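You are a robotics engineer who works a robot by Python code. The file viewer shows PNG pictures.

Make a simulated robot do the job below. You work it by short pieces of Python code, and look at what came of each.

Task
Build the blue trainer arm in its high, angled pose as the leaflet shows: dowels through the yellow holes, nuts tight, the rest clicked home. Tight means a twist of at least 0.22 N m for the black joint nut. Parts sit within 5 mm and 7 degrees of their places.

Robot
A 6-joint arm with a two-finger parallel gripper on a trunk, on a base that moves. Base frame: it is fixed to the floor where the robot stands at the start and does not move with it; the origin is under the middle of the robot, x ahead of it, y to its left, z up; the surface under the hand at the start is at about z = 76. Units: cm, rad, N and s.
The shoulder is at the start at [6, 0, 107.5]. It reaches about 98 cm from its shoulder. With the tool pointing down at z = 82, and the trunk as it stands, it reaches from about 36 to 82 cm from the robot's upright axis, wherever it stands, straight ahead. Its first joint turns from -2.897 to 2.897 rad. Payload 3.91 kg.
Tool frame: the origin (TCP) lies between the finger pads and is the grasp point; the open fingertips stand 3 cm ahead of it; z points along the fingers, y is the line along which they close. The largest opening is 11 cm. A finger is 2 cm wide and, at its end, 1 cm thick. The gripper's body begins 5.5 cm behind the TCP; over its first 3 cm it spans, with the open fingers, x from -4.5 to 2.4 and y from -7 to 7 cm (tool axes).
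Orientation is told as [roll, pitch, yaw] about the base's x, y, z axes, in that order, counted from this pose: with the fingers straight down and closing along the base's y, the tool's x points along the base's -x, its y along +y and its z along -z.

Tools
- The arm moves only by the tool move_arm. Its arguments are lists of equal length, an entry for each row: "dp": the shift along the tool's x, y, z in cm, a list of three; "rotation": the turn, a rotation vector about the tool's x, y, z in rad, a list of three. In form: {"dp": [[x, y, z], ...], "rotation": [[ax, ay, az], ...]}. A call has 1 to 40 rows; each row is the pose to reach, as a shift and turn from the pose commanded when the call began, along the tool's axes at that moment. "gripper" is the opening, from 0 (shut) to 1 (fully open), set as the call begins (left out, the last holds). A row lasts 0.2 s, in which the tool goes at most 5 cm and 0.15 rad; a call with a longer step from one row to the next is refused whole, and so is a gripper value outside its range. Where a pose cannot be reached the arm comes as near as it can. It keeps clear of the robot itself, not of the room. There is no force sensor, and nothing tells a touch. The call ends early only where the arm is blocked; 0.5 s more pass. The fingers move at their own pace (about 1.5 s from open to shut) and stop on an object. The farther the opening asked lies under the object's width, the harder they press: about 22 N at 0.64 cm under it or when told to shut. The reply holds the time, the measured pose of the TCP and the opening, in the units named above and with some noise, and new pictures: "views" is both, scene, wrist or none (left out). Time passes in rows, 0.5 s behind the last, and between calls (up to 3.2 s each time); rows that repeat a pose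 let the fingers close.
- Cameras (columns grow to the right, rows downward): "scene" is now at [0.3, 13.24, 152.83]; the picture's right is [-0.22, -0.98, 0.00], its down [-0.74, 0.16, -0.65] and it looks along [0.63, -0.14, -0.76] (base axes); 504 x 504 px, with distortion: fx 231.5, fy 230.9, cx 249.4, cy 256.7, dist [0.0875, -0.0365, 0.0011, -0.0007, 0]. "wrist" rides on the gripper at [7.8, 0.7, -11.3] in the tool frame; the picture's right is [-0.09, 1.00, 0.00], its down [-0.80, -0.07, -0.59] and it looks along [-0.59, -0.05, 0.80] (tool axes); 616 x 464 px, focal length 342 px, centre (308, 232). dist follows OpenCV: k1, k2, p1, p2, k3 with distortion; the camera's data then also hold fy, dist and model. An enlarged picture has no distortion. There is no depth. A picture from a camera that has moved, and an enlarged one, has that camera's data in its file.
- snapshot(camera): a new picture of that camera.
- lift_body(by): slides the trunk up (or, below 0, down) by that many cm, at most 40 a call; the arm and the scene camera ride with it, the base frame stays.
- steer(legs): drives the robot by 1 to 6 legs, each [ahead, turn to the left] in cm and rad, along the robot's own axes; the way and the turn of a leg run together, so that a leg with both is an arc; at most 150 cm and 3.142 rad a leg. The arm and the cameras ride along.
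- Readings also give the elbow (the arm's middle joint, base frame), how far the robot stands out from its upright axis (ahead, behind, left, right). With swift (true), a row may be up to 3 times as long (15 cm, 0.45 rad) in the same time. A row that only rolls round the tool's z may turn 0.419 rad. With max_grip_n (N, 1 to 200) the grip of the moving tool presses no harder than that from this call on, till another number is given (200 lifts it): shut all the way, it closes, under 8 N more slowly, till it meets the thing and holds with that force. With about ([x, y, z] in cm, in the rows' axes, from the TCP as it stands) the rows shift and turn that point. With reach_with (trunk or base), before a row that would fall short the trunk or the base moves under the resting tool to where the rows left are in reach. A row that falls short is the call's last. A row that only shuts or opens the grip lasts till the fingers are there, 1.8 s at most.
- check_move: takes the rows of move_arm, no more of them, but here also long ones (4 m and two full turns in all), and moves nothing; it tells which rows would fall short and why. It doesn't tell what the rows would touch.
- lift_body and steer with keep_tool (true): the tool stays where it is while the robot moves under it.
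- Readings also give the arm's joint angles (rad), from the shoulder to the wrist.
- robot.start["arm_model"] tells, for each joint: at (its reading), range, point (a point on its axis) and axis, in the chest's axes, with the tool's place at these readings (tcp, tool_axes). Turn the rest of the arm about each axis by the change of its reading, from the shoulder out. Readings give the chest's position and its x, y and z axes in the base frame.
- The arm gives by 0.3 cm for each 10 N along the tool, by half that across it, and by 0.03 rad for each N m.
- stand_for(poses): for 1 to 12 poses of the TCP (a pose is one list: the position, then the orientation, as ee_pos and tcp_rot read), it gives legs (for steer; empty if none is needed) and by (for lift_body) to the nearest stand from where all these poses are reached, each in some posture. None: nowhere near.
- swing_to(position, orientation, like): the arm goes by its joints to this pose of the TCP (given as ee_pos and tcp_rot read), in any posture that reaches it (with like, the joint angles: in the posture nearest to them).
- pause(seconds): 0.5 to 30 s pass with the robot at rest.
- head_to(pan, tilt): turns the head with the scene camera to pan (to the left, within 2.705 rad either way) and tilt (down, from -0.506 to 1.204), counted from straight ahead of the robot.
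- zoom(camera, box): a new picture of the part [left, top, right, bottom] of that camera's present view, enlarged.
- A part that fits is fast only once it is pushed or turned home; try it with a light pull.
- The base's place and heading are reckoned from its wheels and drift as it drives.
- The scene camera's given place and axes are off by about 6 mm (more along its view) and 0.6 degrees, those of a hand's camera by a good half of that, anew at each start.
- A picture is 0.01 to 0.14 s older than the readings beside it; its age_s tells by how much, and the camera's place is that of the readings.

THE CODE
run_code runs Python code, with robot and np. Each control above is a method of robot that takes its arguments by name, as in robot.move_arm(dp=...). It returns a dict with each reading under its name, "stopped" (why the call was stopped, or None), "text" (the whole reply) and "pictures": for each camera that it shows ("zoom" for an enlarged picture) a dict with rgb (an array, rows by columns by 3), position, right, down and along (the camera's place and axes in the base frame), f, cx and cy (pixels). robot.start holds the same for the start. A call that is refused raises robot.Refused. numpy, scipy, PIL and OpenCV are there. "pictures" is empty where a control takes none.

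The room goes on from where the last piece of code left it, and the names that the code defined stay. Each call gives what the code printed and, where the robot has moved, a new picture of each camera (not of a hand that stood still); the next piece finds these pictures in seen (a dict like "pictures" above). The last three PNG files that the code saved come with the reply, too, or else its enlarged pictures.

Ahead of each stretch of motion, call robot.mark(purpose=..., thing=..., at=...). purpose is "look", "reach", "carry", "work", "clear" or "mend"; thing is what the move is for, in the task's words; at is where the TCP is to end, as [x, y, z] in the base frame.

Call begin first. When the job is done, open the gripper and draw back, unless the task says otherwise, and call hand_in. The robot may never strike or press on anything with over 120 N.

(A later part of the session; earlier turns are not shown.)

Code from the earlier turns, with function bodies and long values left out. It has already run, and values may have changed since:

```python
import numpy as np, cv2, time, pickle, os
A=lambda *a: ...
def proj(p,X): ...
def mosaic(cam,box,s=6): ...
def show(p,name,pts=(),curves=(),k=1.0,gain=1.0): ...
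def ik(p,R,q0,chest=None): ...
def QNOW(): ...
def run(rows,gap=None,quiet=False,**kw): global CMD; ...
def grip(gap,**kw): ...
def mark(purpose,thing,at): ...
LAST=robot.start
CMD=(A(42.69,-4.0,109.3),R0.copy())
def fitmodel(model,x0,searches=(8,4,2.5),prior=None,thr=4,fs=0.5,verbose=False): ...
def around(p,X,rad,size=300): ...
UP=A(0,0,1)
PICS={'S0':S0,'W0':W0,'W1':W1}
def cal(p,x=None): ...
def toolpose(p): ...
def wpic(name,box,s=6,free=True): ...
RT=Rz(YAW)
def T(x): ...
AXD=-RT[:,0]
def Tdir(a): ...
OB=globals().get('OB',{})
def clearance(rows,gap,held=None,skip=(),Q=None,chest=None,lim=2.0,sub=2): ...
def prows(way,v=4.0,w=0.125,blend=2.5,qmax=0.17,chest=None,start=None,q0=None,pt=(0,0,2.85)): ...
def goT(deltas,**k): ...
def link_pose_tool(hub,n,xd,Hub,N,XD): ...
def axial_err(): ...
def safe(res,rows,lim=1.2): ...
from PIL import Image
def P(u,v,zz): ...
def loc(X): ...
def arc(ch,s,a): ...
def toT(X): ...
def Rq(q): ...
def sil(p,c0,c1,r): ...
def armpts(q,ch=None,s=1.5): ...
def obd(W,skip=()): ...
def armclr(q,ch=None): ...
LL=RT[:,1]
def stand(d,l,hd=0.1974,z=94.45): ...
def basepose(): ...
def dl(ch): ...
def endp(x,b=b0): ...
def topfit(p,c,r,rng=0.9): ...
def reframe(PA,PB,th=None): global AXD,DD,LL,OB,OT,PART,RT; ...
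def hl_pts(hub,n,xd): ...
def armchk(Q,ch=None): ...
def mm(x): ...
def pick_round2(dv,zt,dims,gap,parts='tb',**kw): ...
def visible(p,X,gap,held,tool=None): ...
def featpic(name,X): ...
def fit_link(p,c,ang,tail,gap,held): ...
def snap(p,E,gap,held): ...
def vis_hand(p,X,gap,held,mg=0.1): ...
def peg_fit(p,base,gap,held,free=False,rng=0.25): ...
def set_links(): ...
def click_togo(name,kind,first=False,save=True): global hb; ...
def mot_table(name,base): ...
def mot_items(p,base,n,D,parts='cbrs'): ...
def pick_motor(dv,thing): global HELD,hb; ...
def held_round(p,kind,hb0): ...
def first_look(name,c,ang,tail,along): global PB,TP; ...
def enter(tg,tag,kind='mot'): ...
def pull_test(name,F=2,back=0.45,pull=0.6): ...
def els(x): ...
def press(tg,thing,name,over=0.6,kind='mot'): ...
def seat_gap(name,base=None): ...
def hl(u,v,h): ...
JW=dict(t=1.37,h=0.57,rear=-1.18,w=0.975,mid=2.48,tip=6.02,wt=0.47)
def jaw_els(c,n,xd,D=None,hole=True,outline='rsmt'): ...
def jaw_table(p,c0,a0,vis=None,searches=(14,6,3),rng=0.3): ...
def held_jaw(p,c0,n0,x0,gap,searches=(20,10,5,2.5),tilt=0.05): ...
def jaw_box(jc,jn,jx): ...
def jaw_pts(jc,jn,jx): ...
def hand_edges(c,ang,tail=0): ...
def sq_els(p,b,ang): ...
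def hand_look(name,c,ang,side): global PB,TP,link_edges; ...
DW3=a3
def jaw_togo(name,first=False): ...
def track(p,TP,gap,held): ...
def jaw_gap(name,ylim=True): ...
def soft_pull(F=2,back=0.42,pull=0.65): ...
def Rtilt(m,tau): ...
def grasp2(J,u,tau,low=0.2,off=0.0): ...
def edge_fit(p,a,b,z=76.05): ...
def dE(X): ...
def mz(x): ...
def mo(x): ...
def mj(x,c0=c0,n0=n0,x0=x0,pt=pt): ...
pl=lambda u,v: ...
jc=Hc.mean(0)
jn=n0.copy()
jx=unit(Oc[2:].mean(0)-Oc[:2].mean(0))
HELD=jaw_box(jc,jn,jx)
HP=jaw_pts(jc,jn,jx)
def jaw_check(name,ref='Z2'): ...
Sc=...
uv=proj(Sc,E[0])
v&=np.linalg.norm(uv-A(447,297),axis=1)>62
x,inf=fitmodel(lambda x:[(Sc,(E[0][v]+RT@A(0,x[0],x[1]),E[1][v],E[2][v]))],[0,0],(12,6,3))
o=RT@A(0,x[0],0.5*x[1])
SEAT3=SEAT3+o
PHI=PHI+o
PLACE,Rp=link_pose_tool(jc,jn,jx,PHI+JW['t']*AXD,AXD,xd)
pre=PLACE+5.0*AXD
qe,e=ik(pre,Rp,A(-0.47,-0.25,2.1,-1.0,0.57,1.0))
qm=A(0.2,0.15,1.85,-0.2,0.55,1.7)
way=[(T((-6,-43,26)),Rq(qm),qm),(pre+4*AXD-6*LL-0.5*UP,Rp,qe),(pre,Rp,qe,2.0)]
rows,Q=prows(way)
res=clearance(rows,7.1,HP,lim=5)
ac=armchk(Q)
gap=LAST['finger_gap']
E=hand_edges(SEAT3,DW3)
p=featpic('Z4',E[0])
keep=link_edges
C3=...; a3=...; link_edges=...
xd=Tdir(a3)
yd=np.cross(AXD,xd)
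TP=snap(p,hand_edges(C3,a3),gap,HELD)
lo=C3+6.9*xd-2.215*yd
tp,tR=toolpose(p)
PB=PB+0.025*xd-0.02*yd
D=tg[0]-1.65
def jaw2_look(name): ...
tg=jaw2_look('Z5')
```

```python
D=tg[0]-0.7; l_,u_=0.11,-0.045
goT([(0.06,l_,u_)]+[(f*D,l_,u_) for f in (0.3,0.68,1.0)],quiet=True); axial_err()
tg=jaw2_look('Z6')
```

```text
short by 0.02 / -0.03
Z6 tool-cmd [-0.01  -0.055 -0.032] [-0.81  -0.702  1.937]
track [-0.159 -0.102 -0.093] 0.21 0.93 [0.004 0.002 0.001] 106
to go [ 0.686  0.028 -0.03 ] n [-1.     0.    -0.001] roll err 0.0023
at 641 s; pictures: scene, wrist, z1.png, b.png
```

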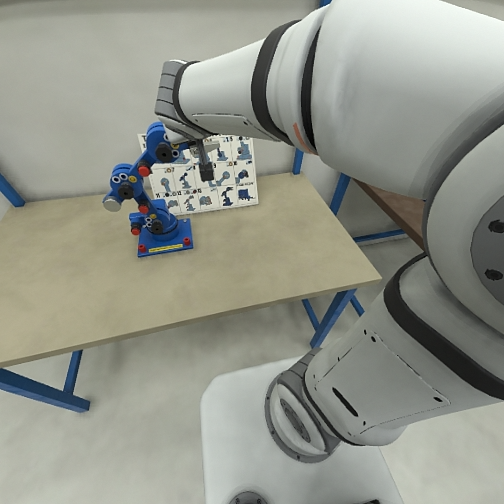

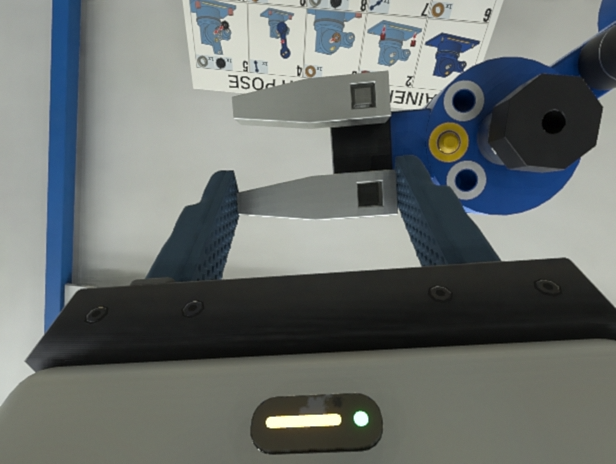

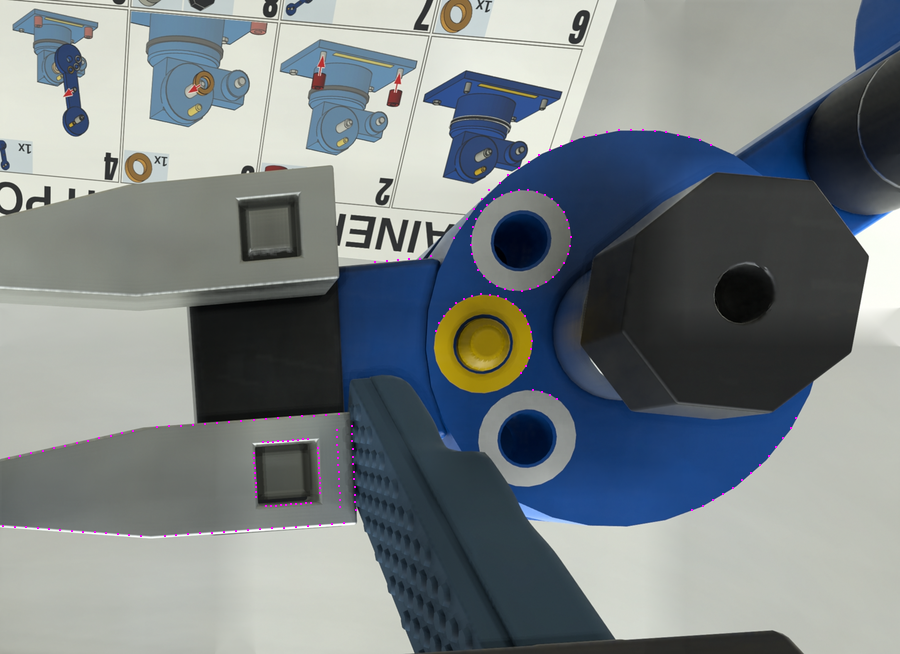

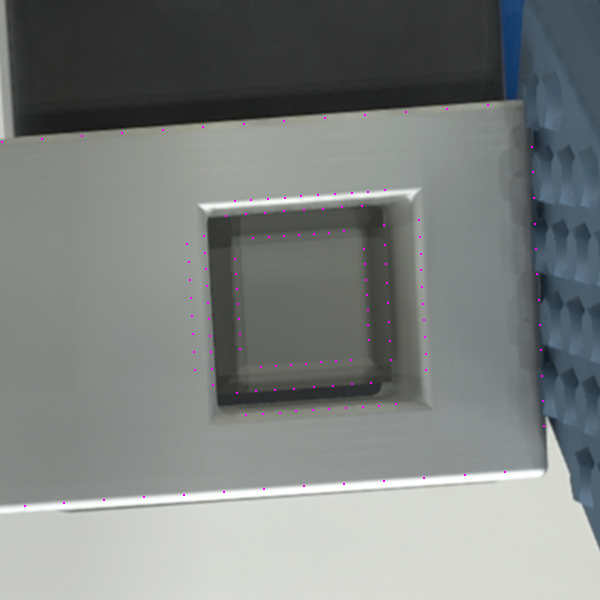

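```python
mark('work','second jaw',CMD[0]-tg[0]*AXD); D=tg[0]+0.45
goT([(f*D,0.01,-0.02) for f in (0.17,0.42,0.68,0.88,1.0)],quiet=True); axial_err()
tg=jaw2_look('Z7'); jaw_check('Z7')
```

```text
short by 0.39 / 0.38
Z7 tool-cmd [ 0.22   0.04  -0.328] [-2.282  0.07   3.643]
track [-0.099 -0.033 -0.123] 0.23 0.93 [0.004 0.002 0.001] 105
to go [-0.016 -0.002  0.02 ] n [-1. -0.  0.] roll err 0.0046
at 642 s; pictures: scene, wrist, z1.png, b.png
```

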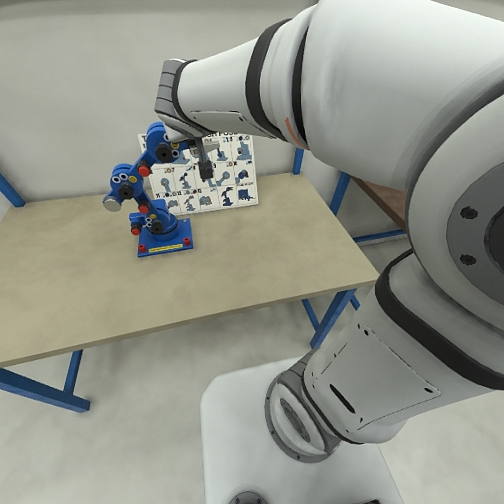

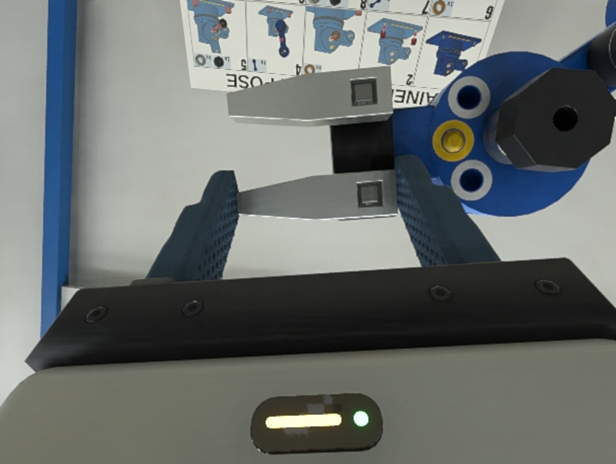

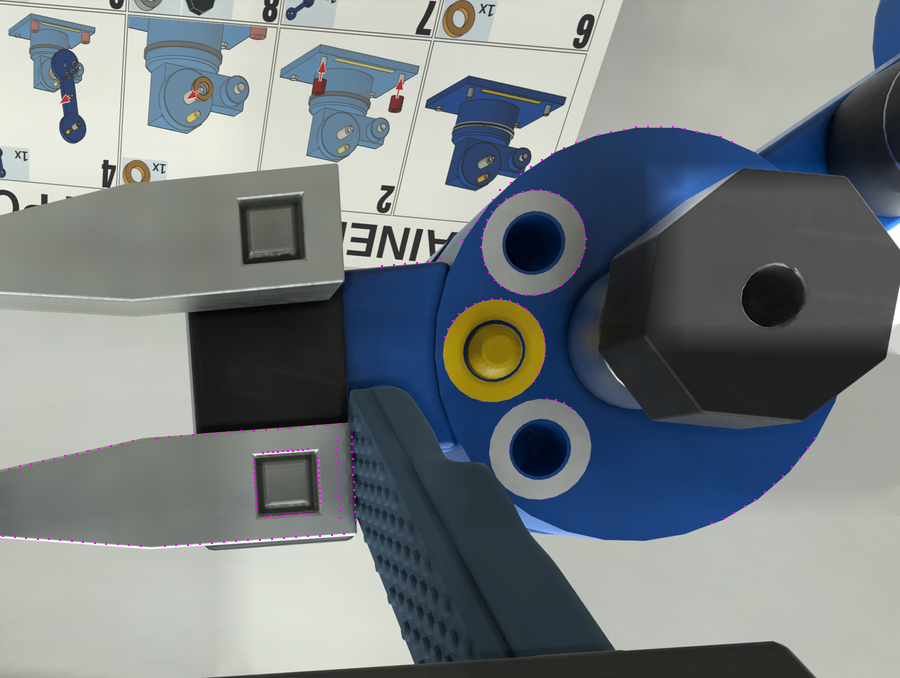

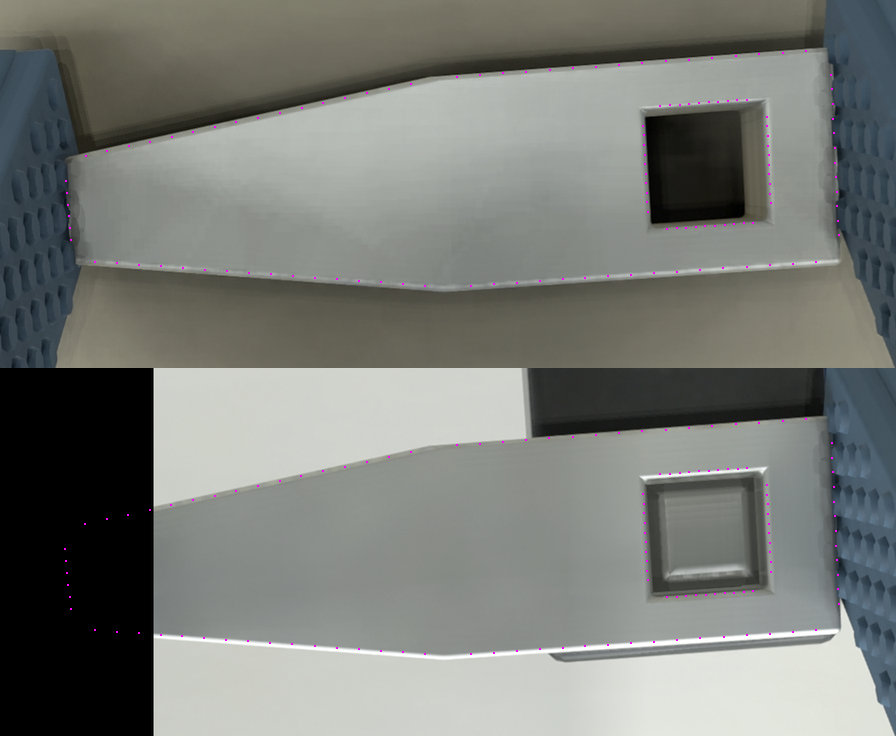

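```python
wpic('Z7j',[200,60,520,260],free=False)
soft_pull(F=1.5,back=0.36,pull=0.55)
wpic('Z8j',[200,60,520,260],free=False)
def rect(name,Hh=1.37,k=80):
    """picture warped onto the jaws' face plane, placed by the tracked hand link"""
    p=cal(PICS[name]); o,_=track(p,TP,LAST['finger_gap'],HELD); gx,gy=np.meshgrid(np.arange(4.5,14,1/k),np.arange(3.8,-3.8,-1/k))
    X=C3+o+Hh*AXD+gx[...,None]*xd+gy[...,None]*yd; uv=proj(p,X).astype(np.float32)-0.5; tp,tR=toolpose(p); print('seat from fingers',(tp+tR@(jc-JW['t']*jn)-PB-o)@AXD)
    return cv2.remap(p['rgb'],uv[...,0],uv[...,1],cv2.INTER_LINEAR)
a_,b_=rect('Z7j'),rect('Z8j')
Image.fromarray(np.hstack([a_,b_])).save('a.png'); g=lambda im:im.mean(2); Image.fromarray(np.dstack([g(a_),g(b_),g(b_)]).astype(np.uint8)).resize((1140,912)).save('b.png')
```

```text
Z7j tool-cmd [ 0.22   0.04  -0.328] [-2.282  0.07   3.643]
 short by -0.02 / 0.10
gap 7.21
Z8j tool-cmd [0.083 0.102 0.071] [ 3.992 -6.056 -2.02 ]
track [-0.099 -0.033 -0.123] 0.32 0.92 [0.011 0.004 0.003] 80
seat from fingers -0.016399771644083364
track [-0.088  0.01  -0.132] 0.37 0.95 [0.013 0.005 0.004] 87
seat from fingers 0.4804925520156281
at 644 s; pictures: scene, wrist, a.png, b.png
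```

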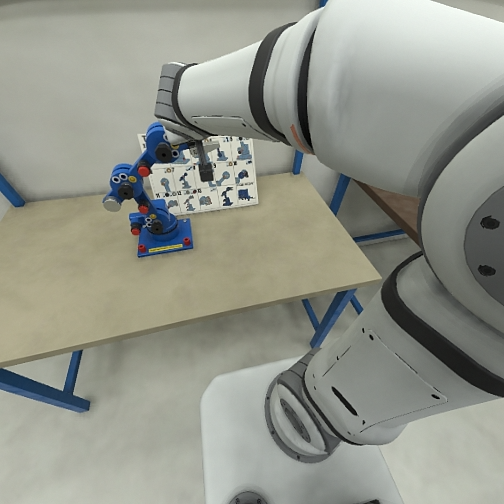

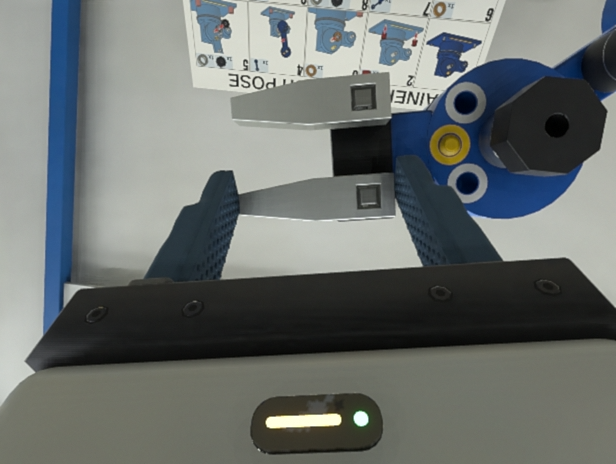

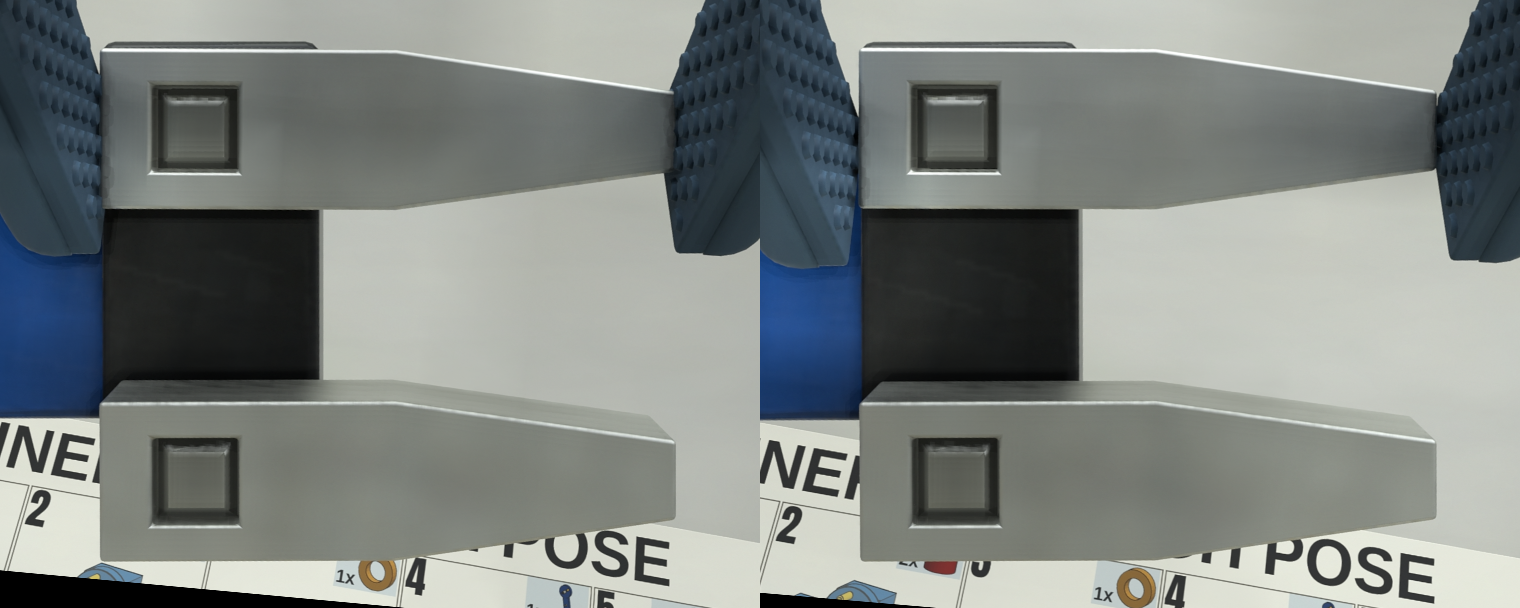

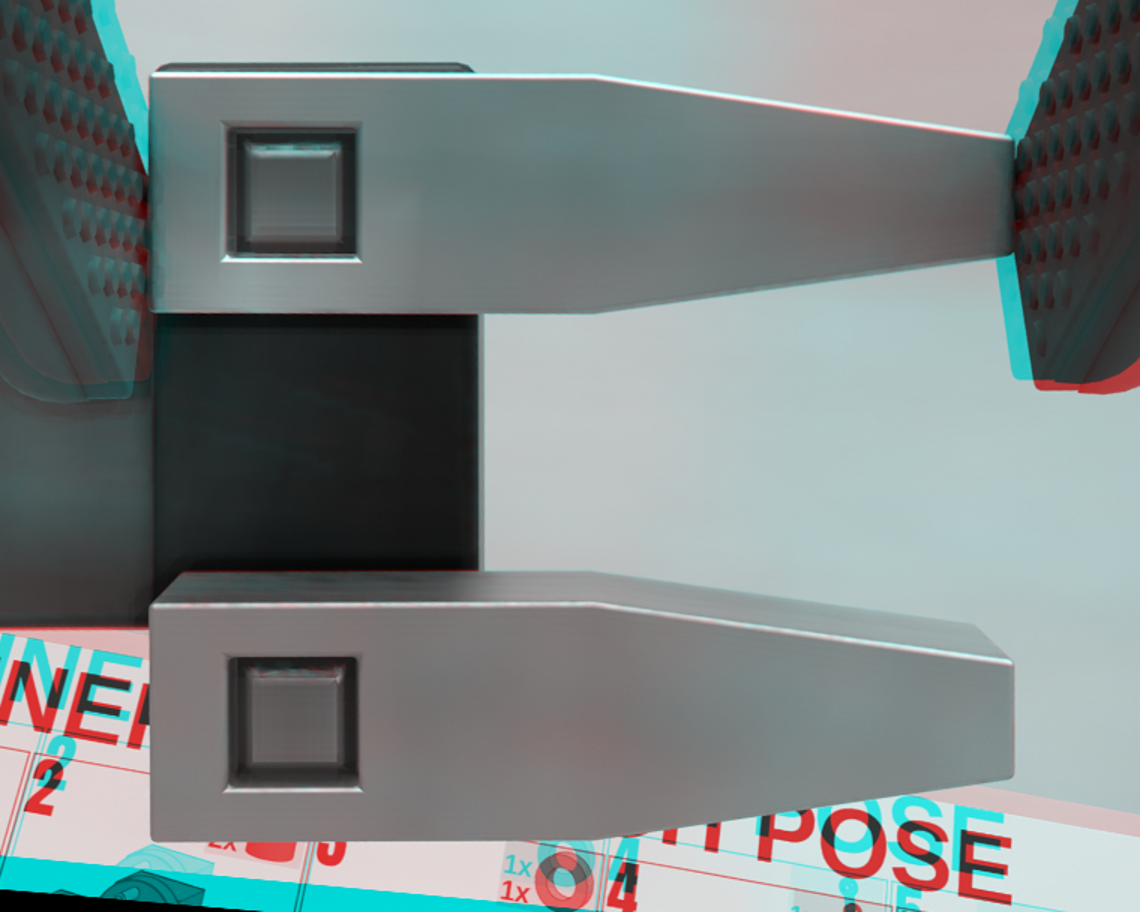

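```python
grip(0.0,max_grip_n=3,quiet=True); print('gap',LAST['finger_gap'])
goT([(-0.15,0,0),(-0.35,0,0)],quiet=True); axial_err(); print('gap',LAST['finger_gap'])
wpic('Z9j',[200,60,520,260],free=False); c_=rect('Z9j')
Image.fromarray(np.dstack([g(a_),g(c_),g(c_)]).astype(np.uint8)).resize((1140,912)).save('b.png')
```

```text
gap 7.21
 short by -0.12 / -0.04
gap 7.2
Z9j tool-cmd [0.089 0.073 0.187] [ 2.804 -5.659 -1.887]
track [-0.017 -0.014 -0.167] 0.28 0.98 [0.009 0.003 0.003] 88
seat from fingers 0.8072590889243098
at 645 s; pictures: scene, wrist, b.png
```

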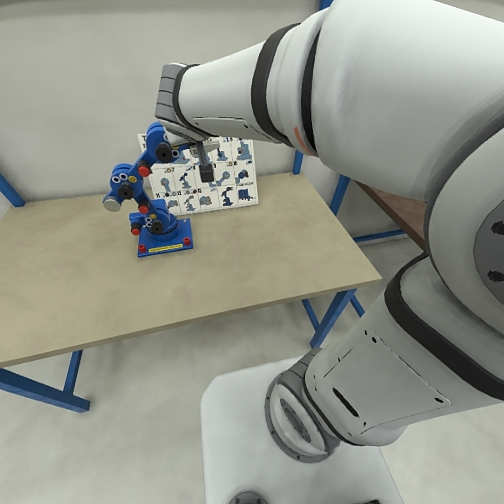

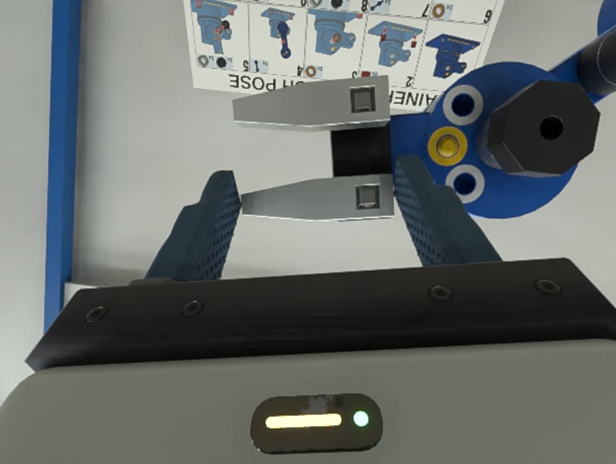

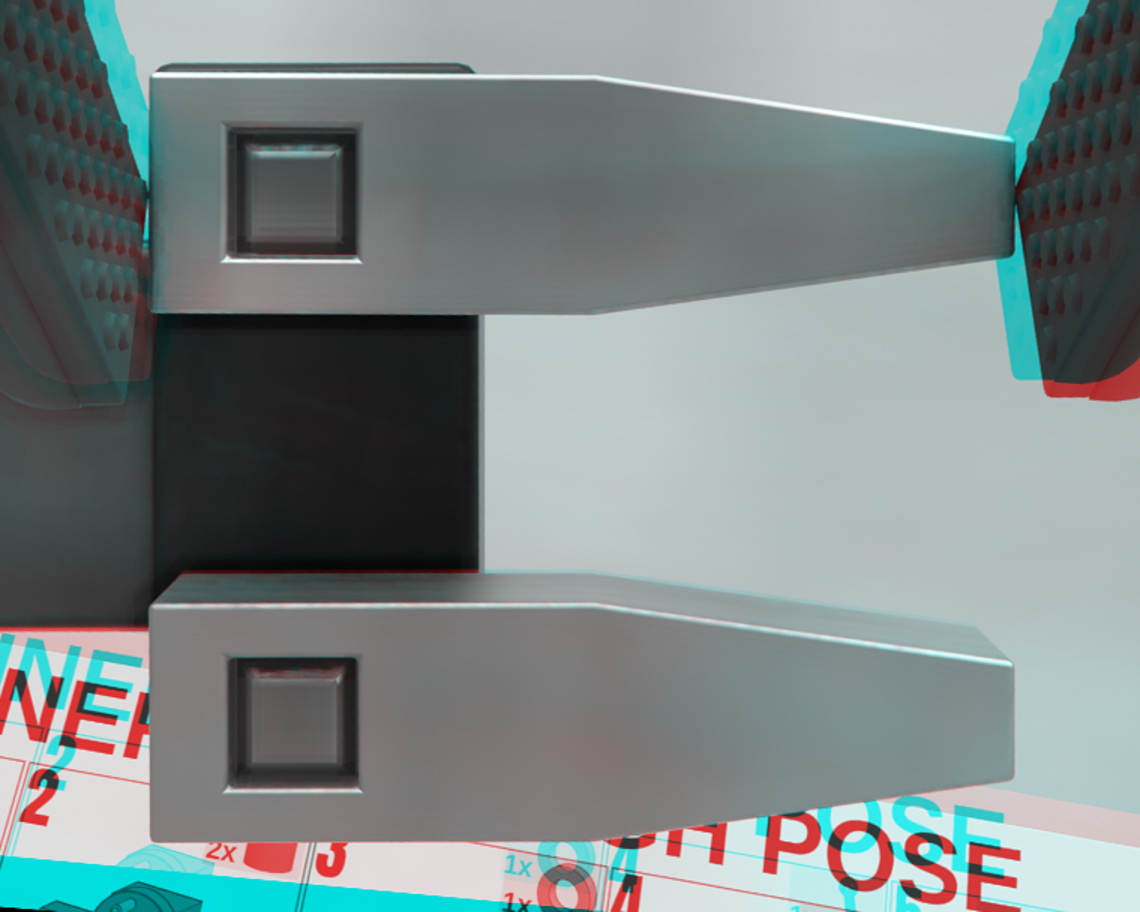

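```python
Rl=np.array([xd,yd,AXD]).T; OB['onjaw2']=[('b',PB+Rl@A(2.42,0,0.685),Rl,A(3.6,0.975,0.685))]; OB.pop('peghi',None)
end=CMD[0]+10*AXD-20*LL-3*UP; qf,e=ik(end,CMD[1],QNOW()); print(qf,e)
way=[(CMD[0]+6*AXD,CMD[1],None,2.5),(end,CMD[1],qf)]
rows,Q=prows(way); res=clearance(rows[2:],10.5,lim=4); ac=armchk(Q); print(Q[:,1].min())
if safe(res,rows,lim=1.5) and ac>3:
    mark('clear','second jaw',end); grip(8.8,max_grip_n=200,quiet=True); run(rows,gap=11.0)
    Sc=cal(mosaic('scene',[90,105,300,280],s=6)); PICS['S27']=Sc; Image.fromarray(Sc['rgb']).save('a.png')
```

```text
[ 0.273 -0.438  2.299  0.604  0.295 -0.891] 1.1824408837777157e-11
rows 17 q end [ 0.273 -0.438  2.299  0.604  0.295 -0.891] q4max 2.30 j6 0.29..0.58 
clear: [(2.6, 'finger', 'stack3', 0)]
arm (19.2, 'stack3', 0)
-0.4384453051291501
t 649.2 pos [53.95, -28.04, 115.09] err(tool) [ 0.047  0.005 -0.068] rot [ 0.    -0.003 -0.001] gap 11.01 q [ 0.276 -0.438  2.3    0.618  0.291 -0.909]
at 649 s; pictures: scene, wrist, a.png
```

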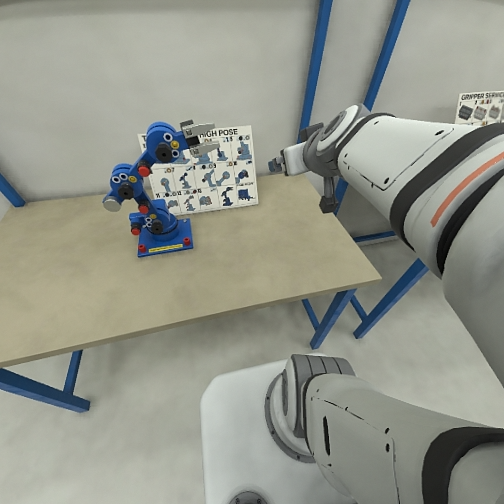

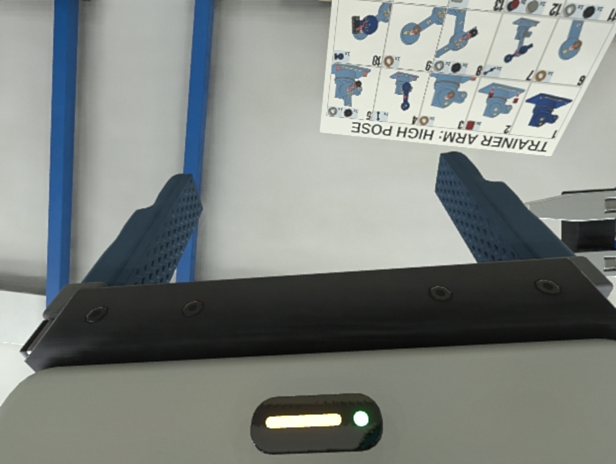

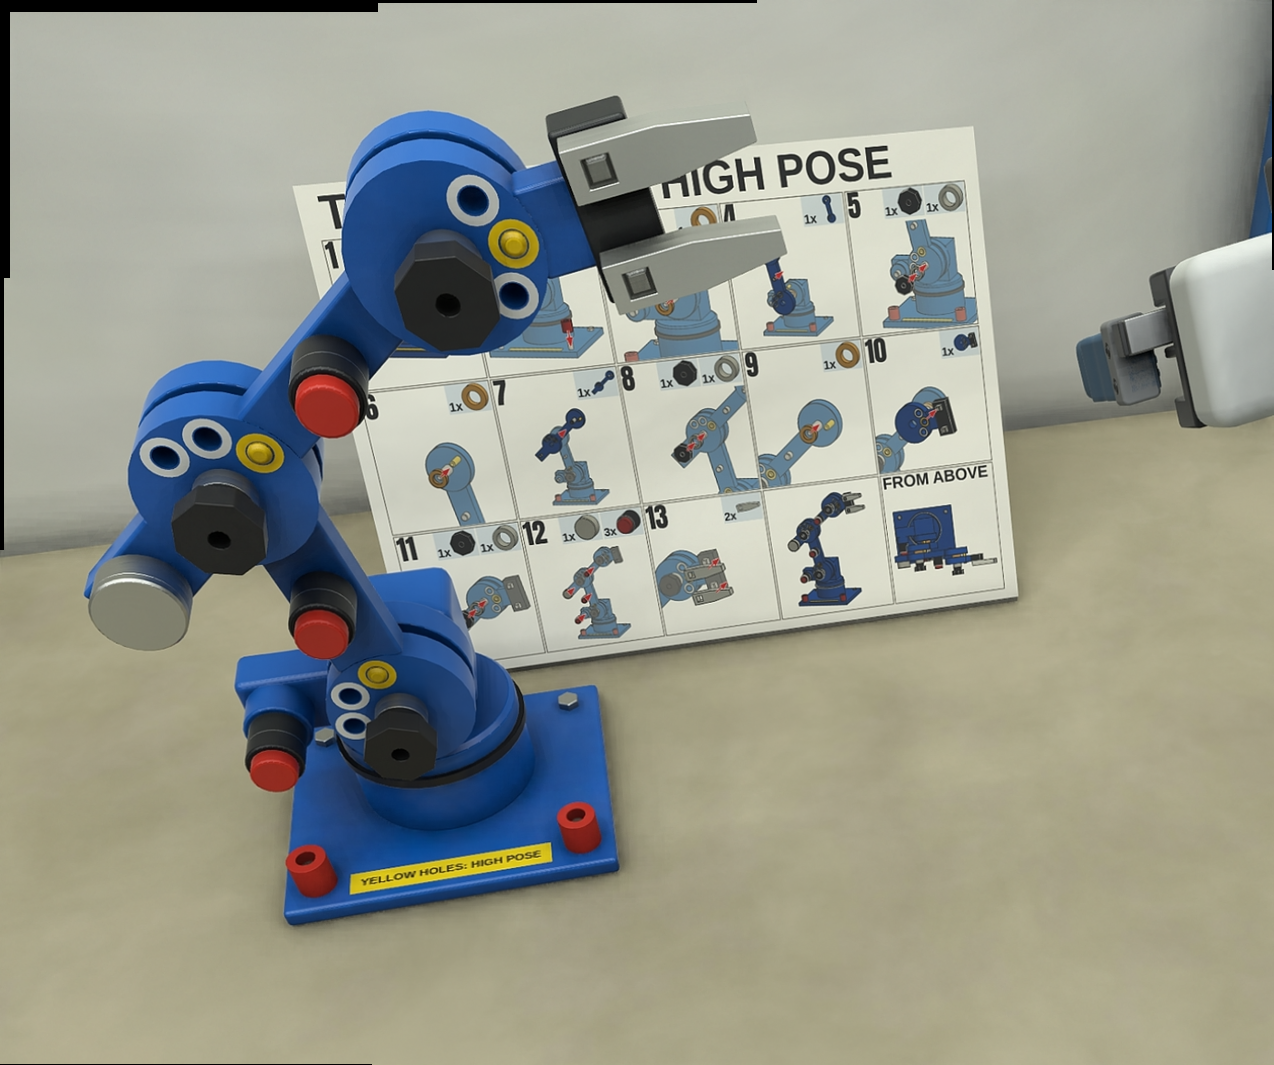

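```python
r = robot.snapshot(camera="scene")
print(r["text"][:1200])
from PIL import Image
p = r["pictures"]["scene"]
Image.fromarray(np.asarray(p["rgb"]).astype("uint8")).resize((1008,1008), Image.LANCZOS).save("/tmp/final_scene.png")
```

```text
taken
at 649 s; pictures: final_scene.png
```

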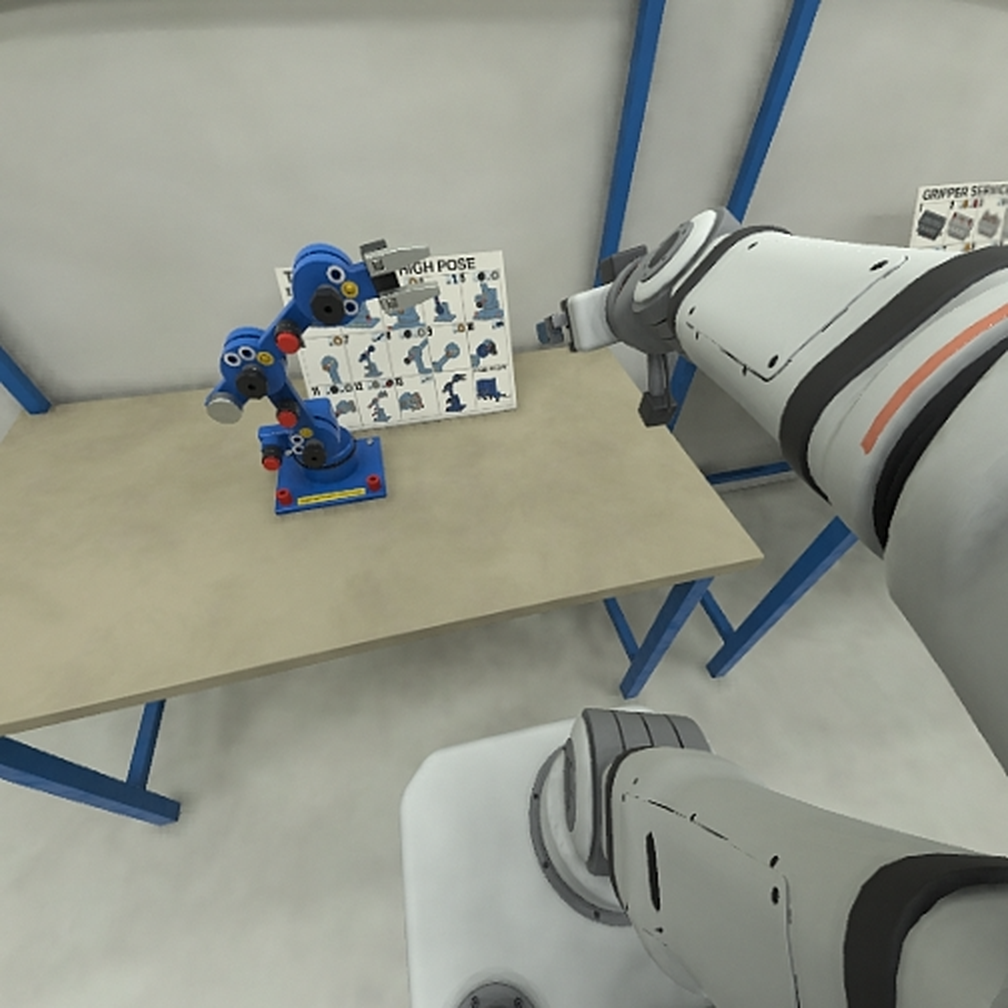

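```python
z1 = robot.zoom(camera="scene", box=[90,110,240,265])
Image.fromarray(np.asarray(z1["pictures"]["zoom"]["rgb"]).astype("uint8")).save("/tmp/final_z1.png")
z2 = robot.zoom(camera="scene", box=[140,110,230,180])
Image.fromarray(np.asarray(z2["pictures"]["zoom"]["rgb"]).astype("uint8")).save("/tmp/final_z2.png")
z3 = robot.zoom(camera="scene", box=[120,190,205,265])
Image.fromarray(np.asarray(z3["pictures"]["zoom"]["rgb"]).astype("uint8")).save("/tmp/final_z3.png")
```

```text
at 649 s; pictures: final_z1.png, final_z2.png, final_z3.png
```

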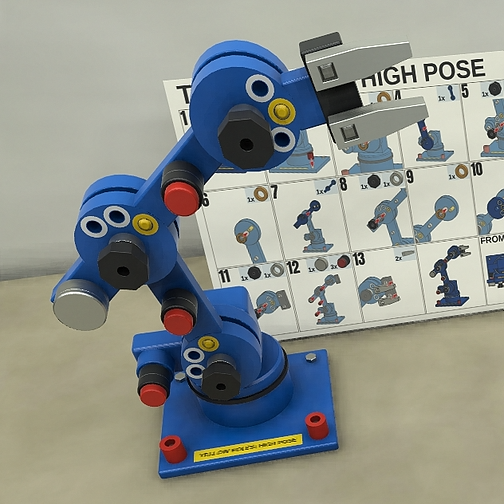

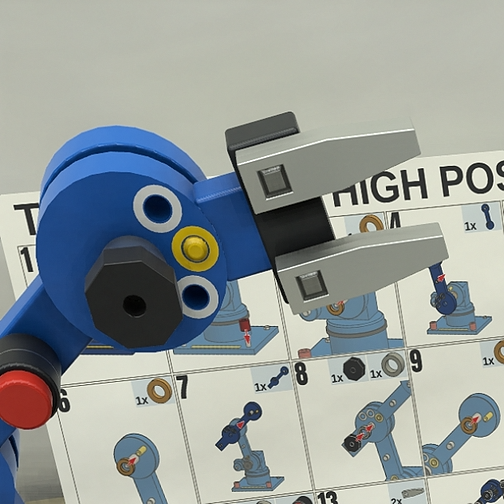

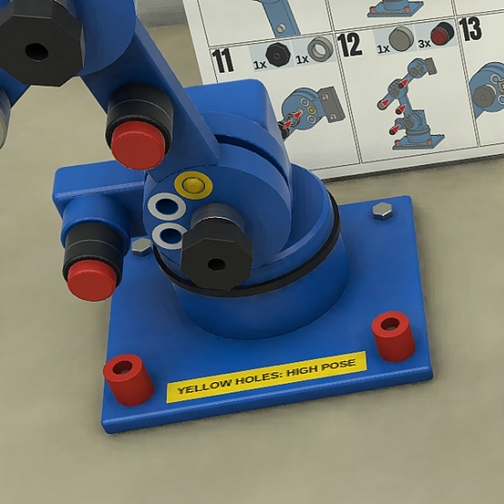

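Request:
hand_in()

```text
Handed in.
```

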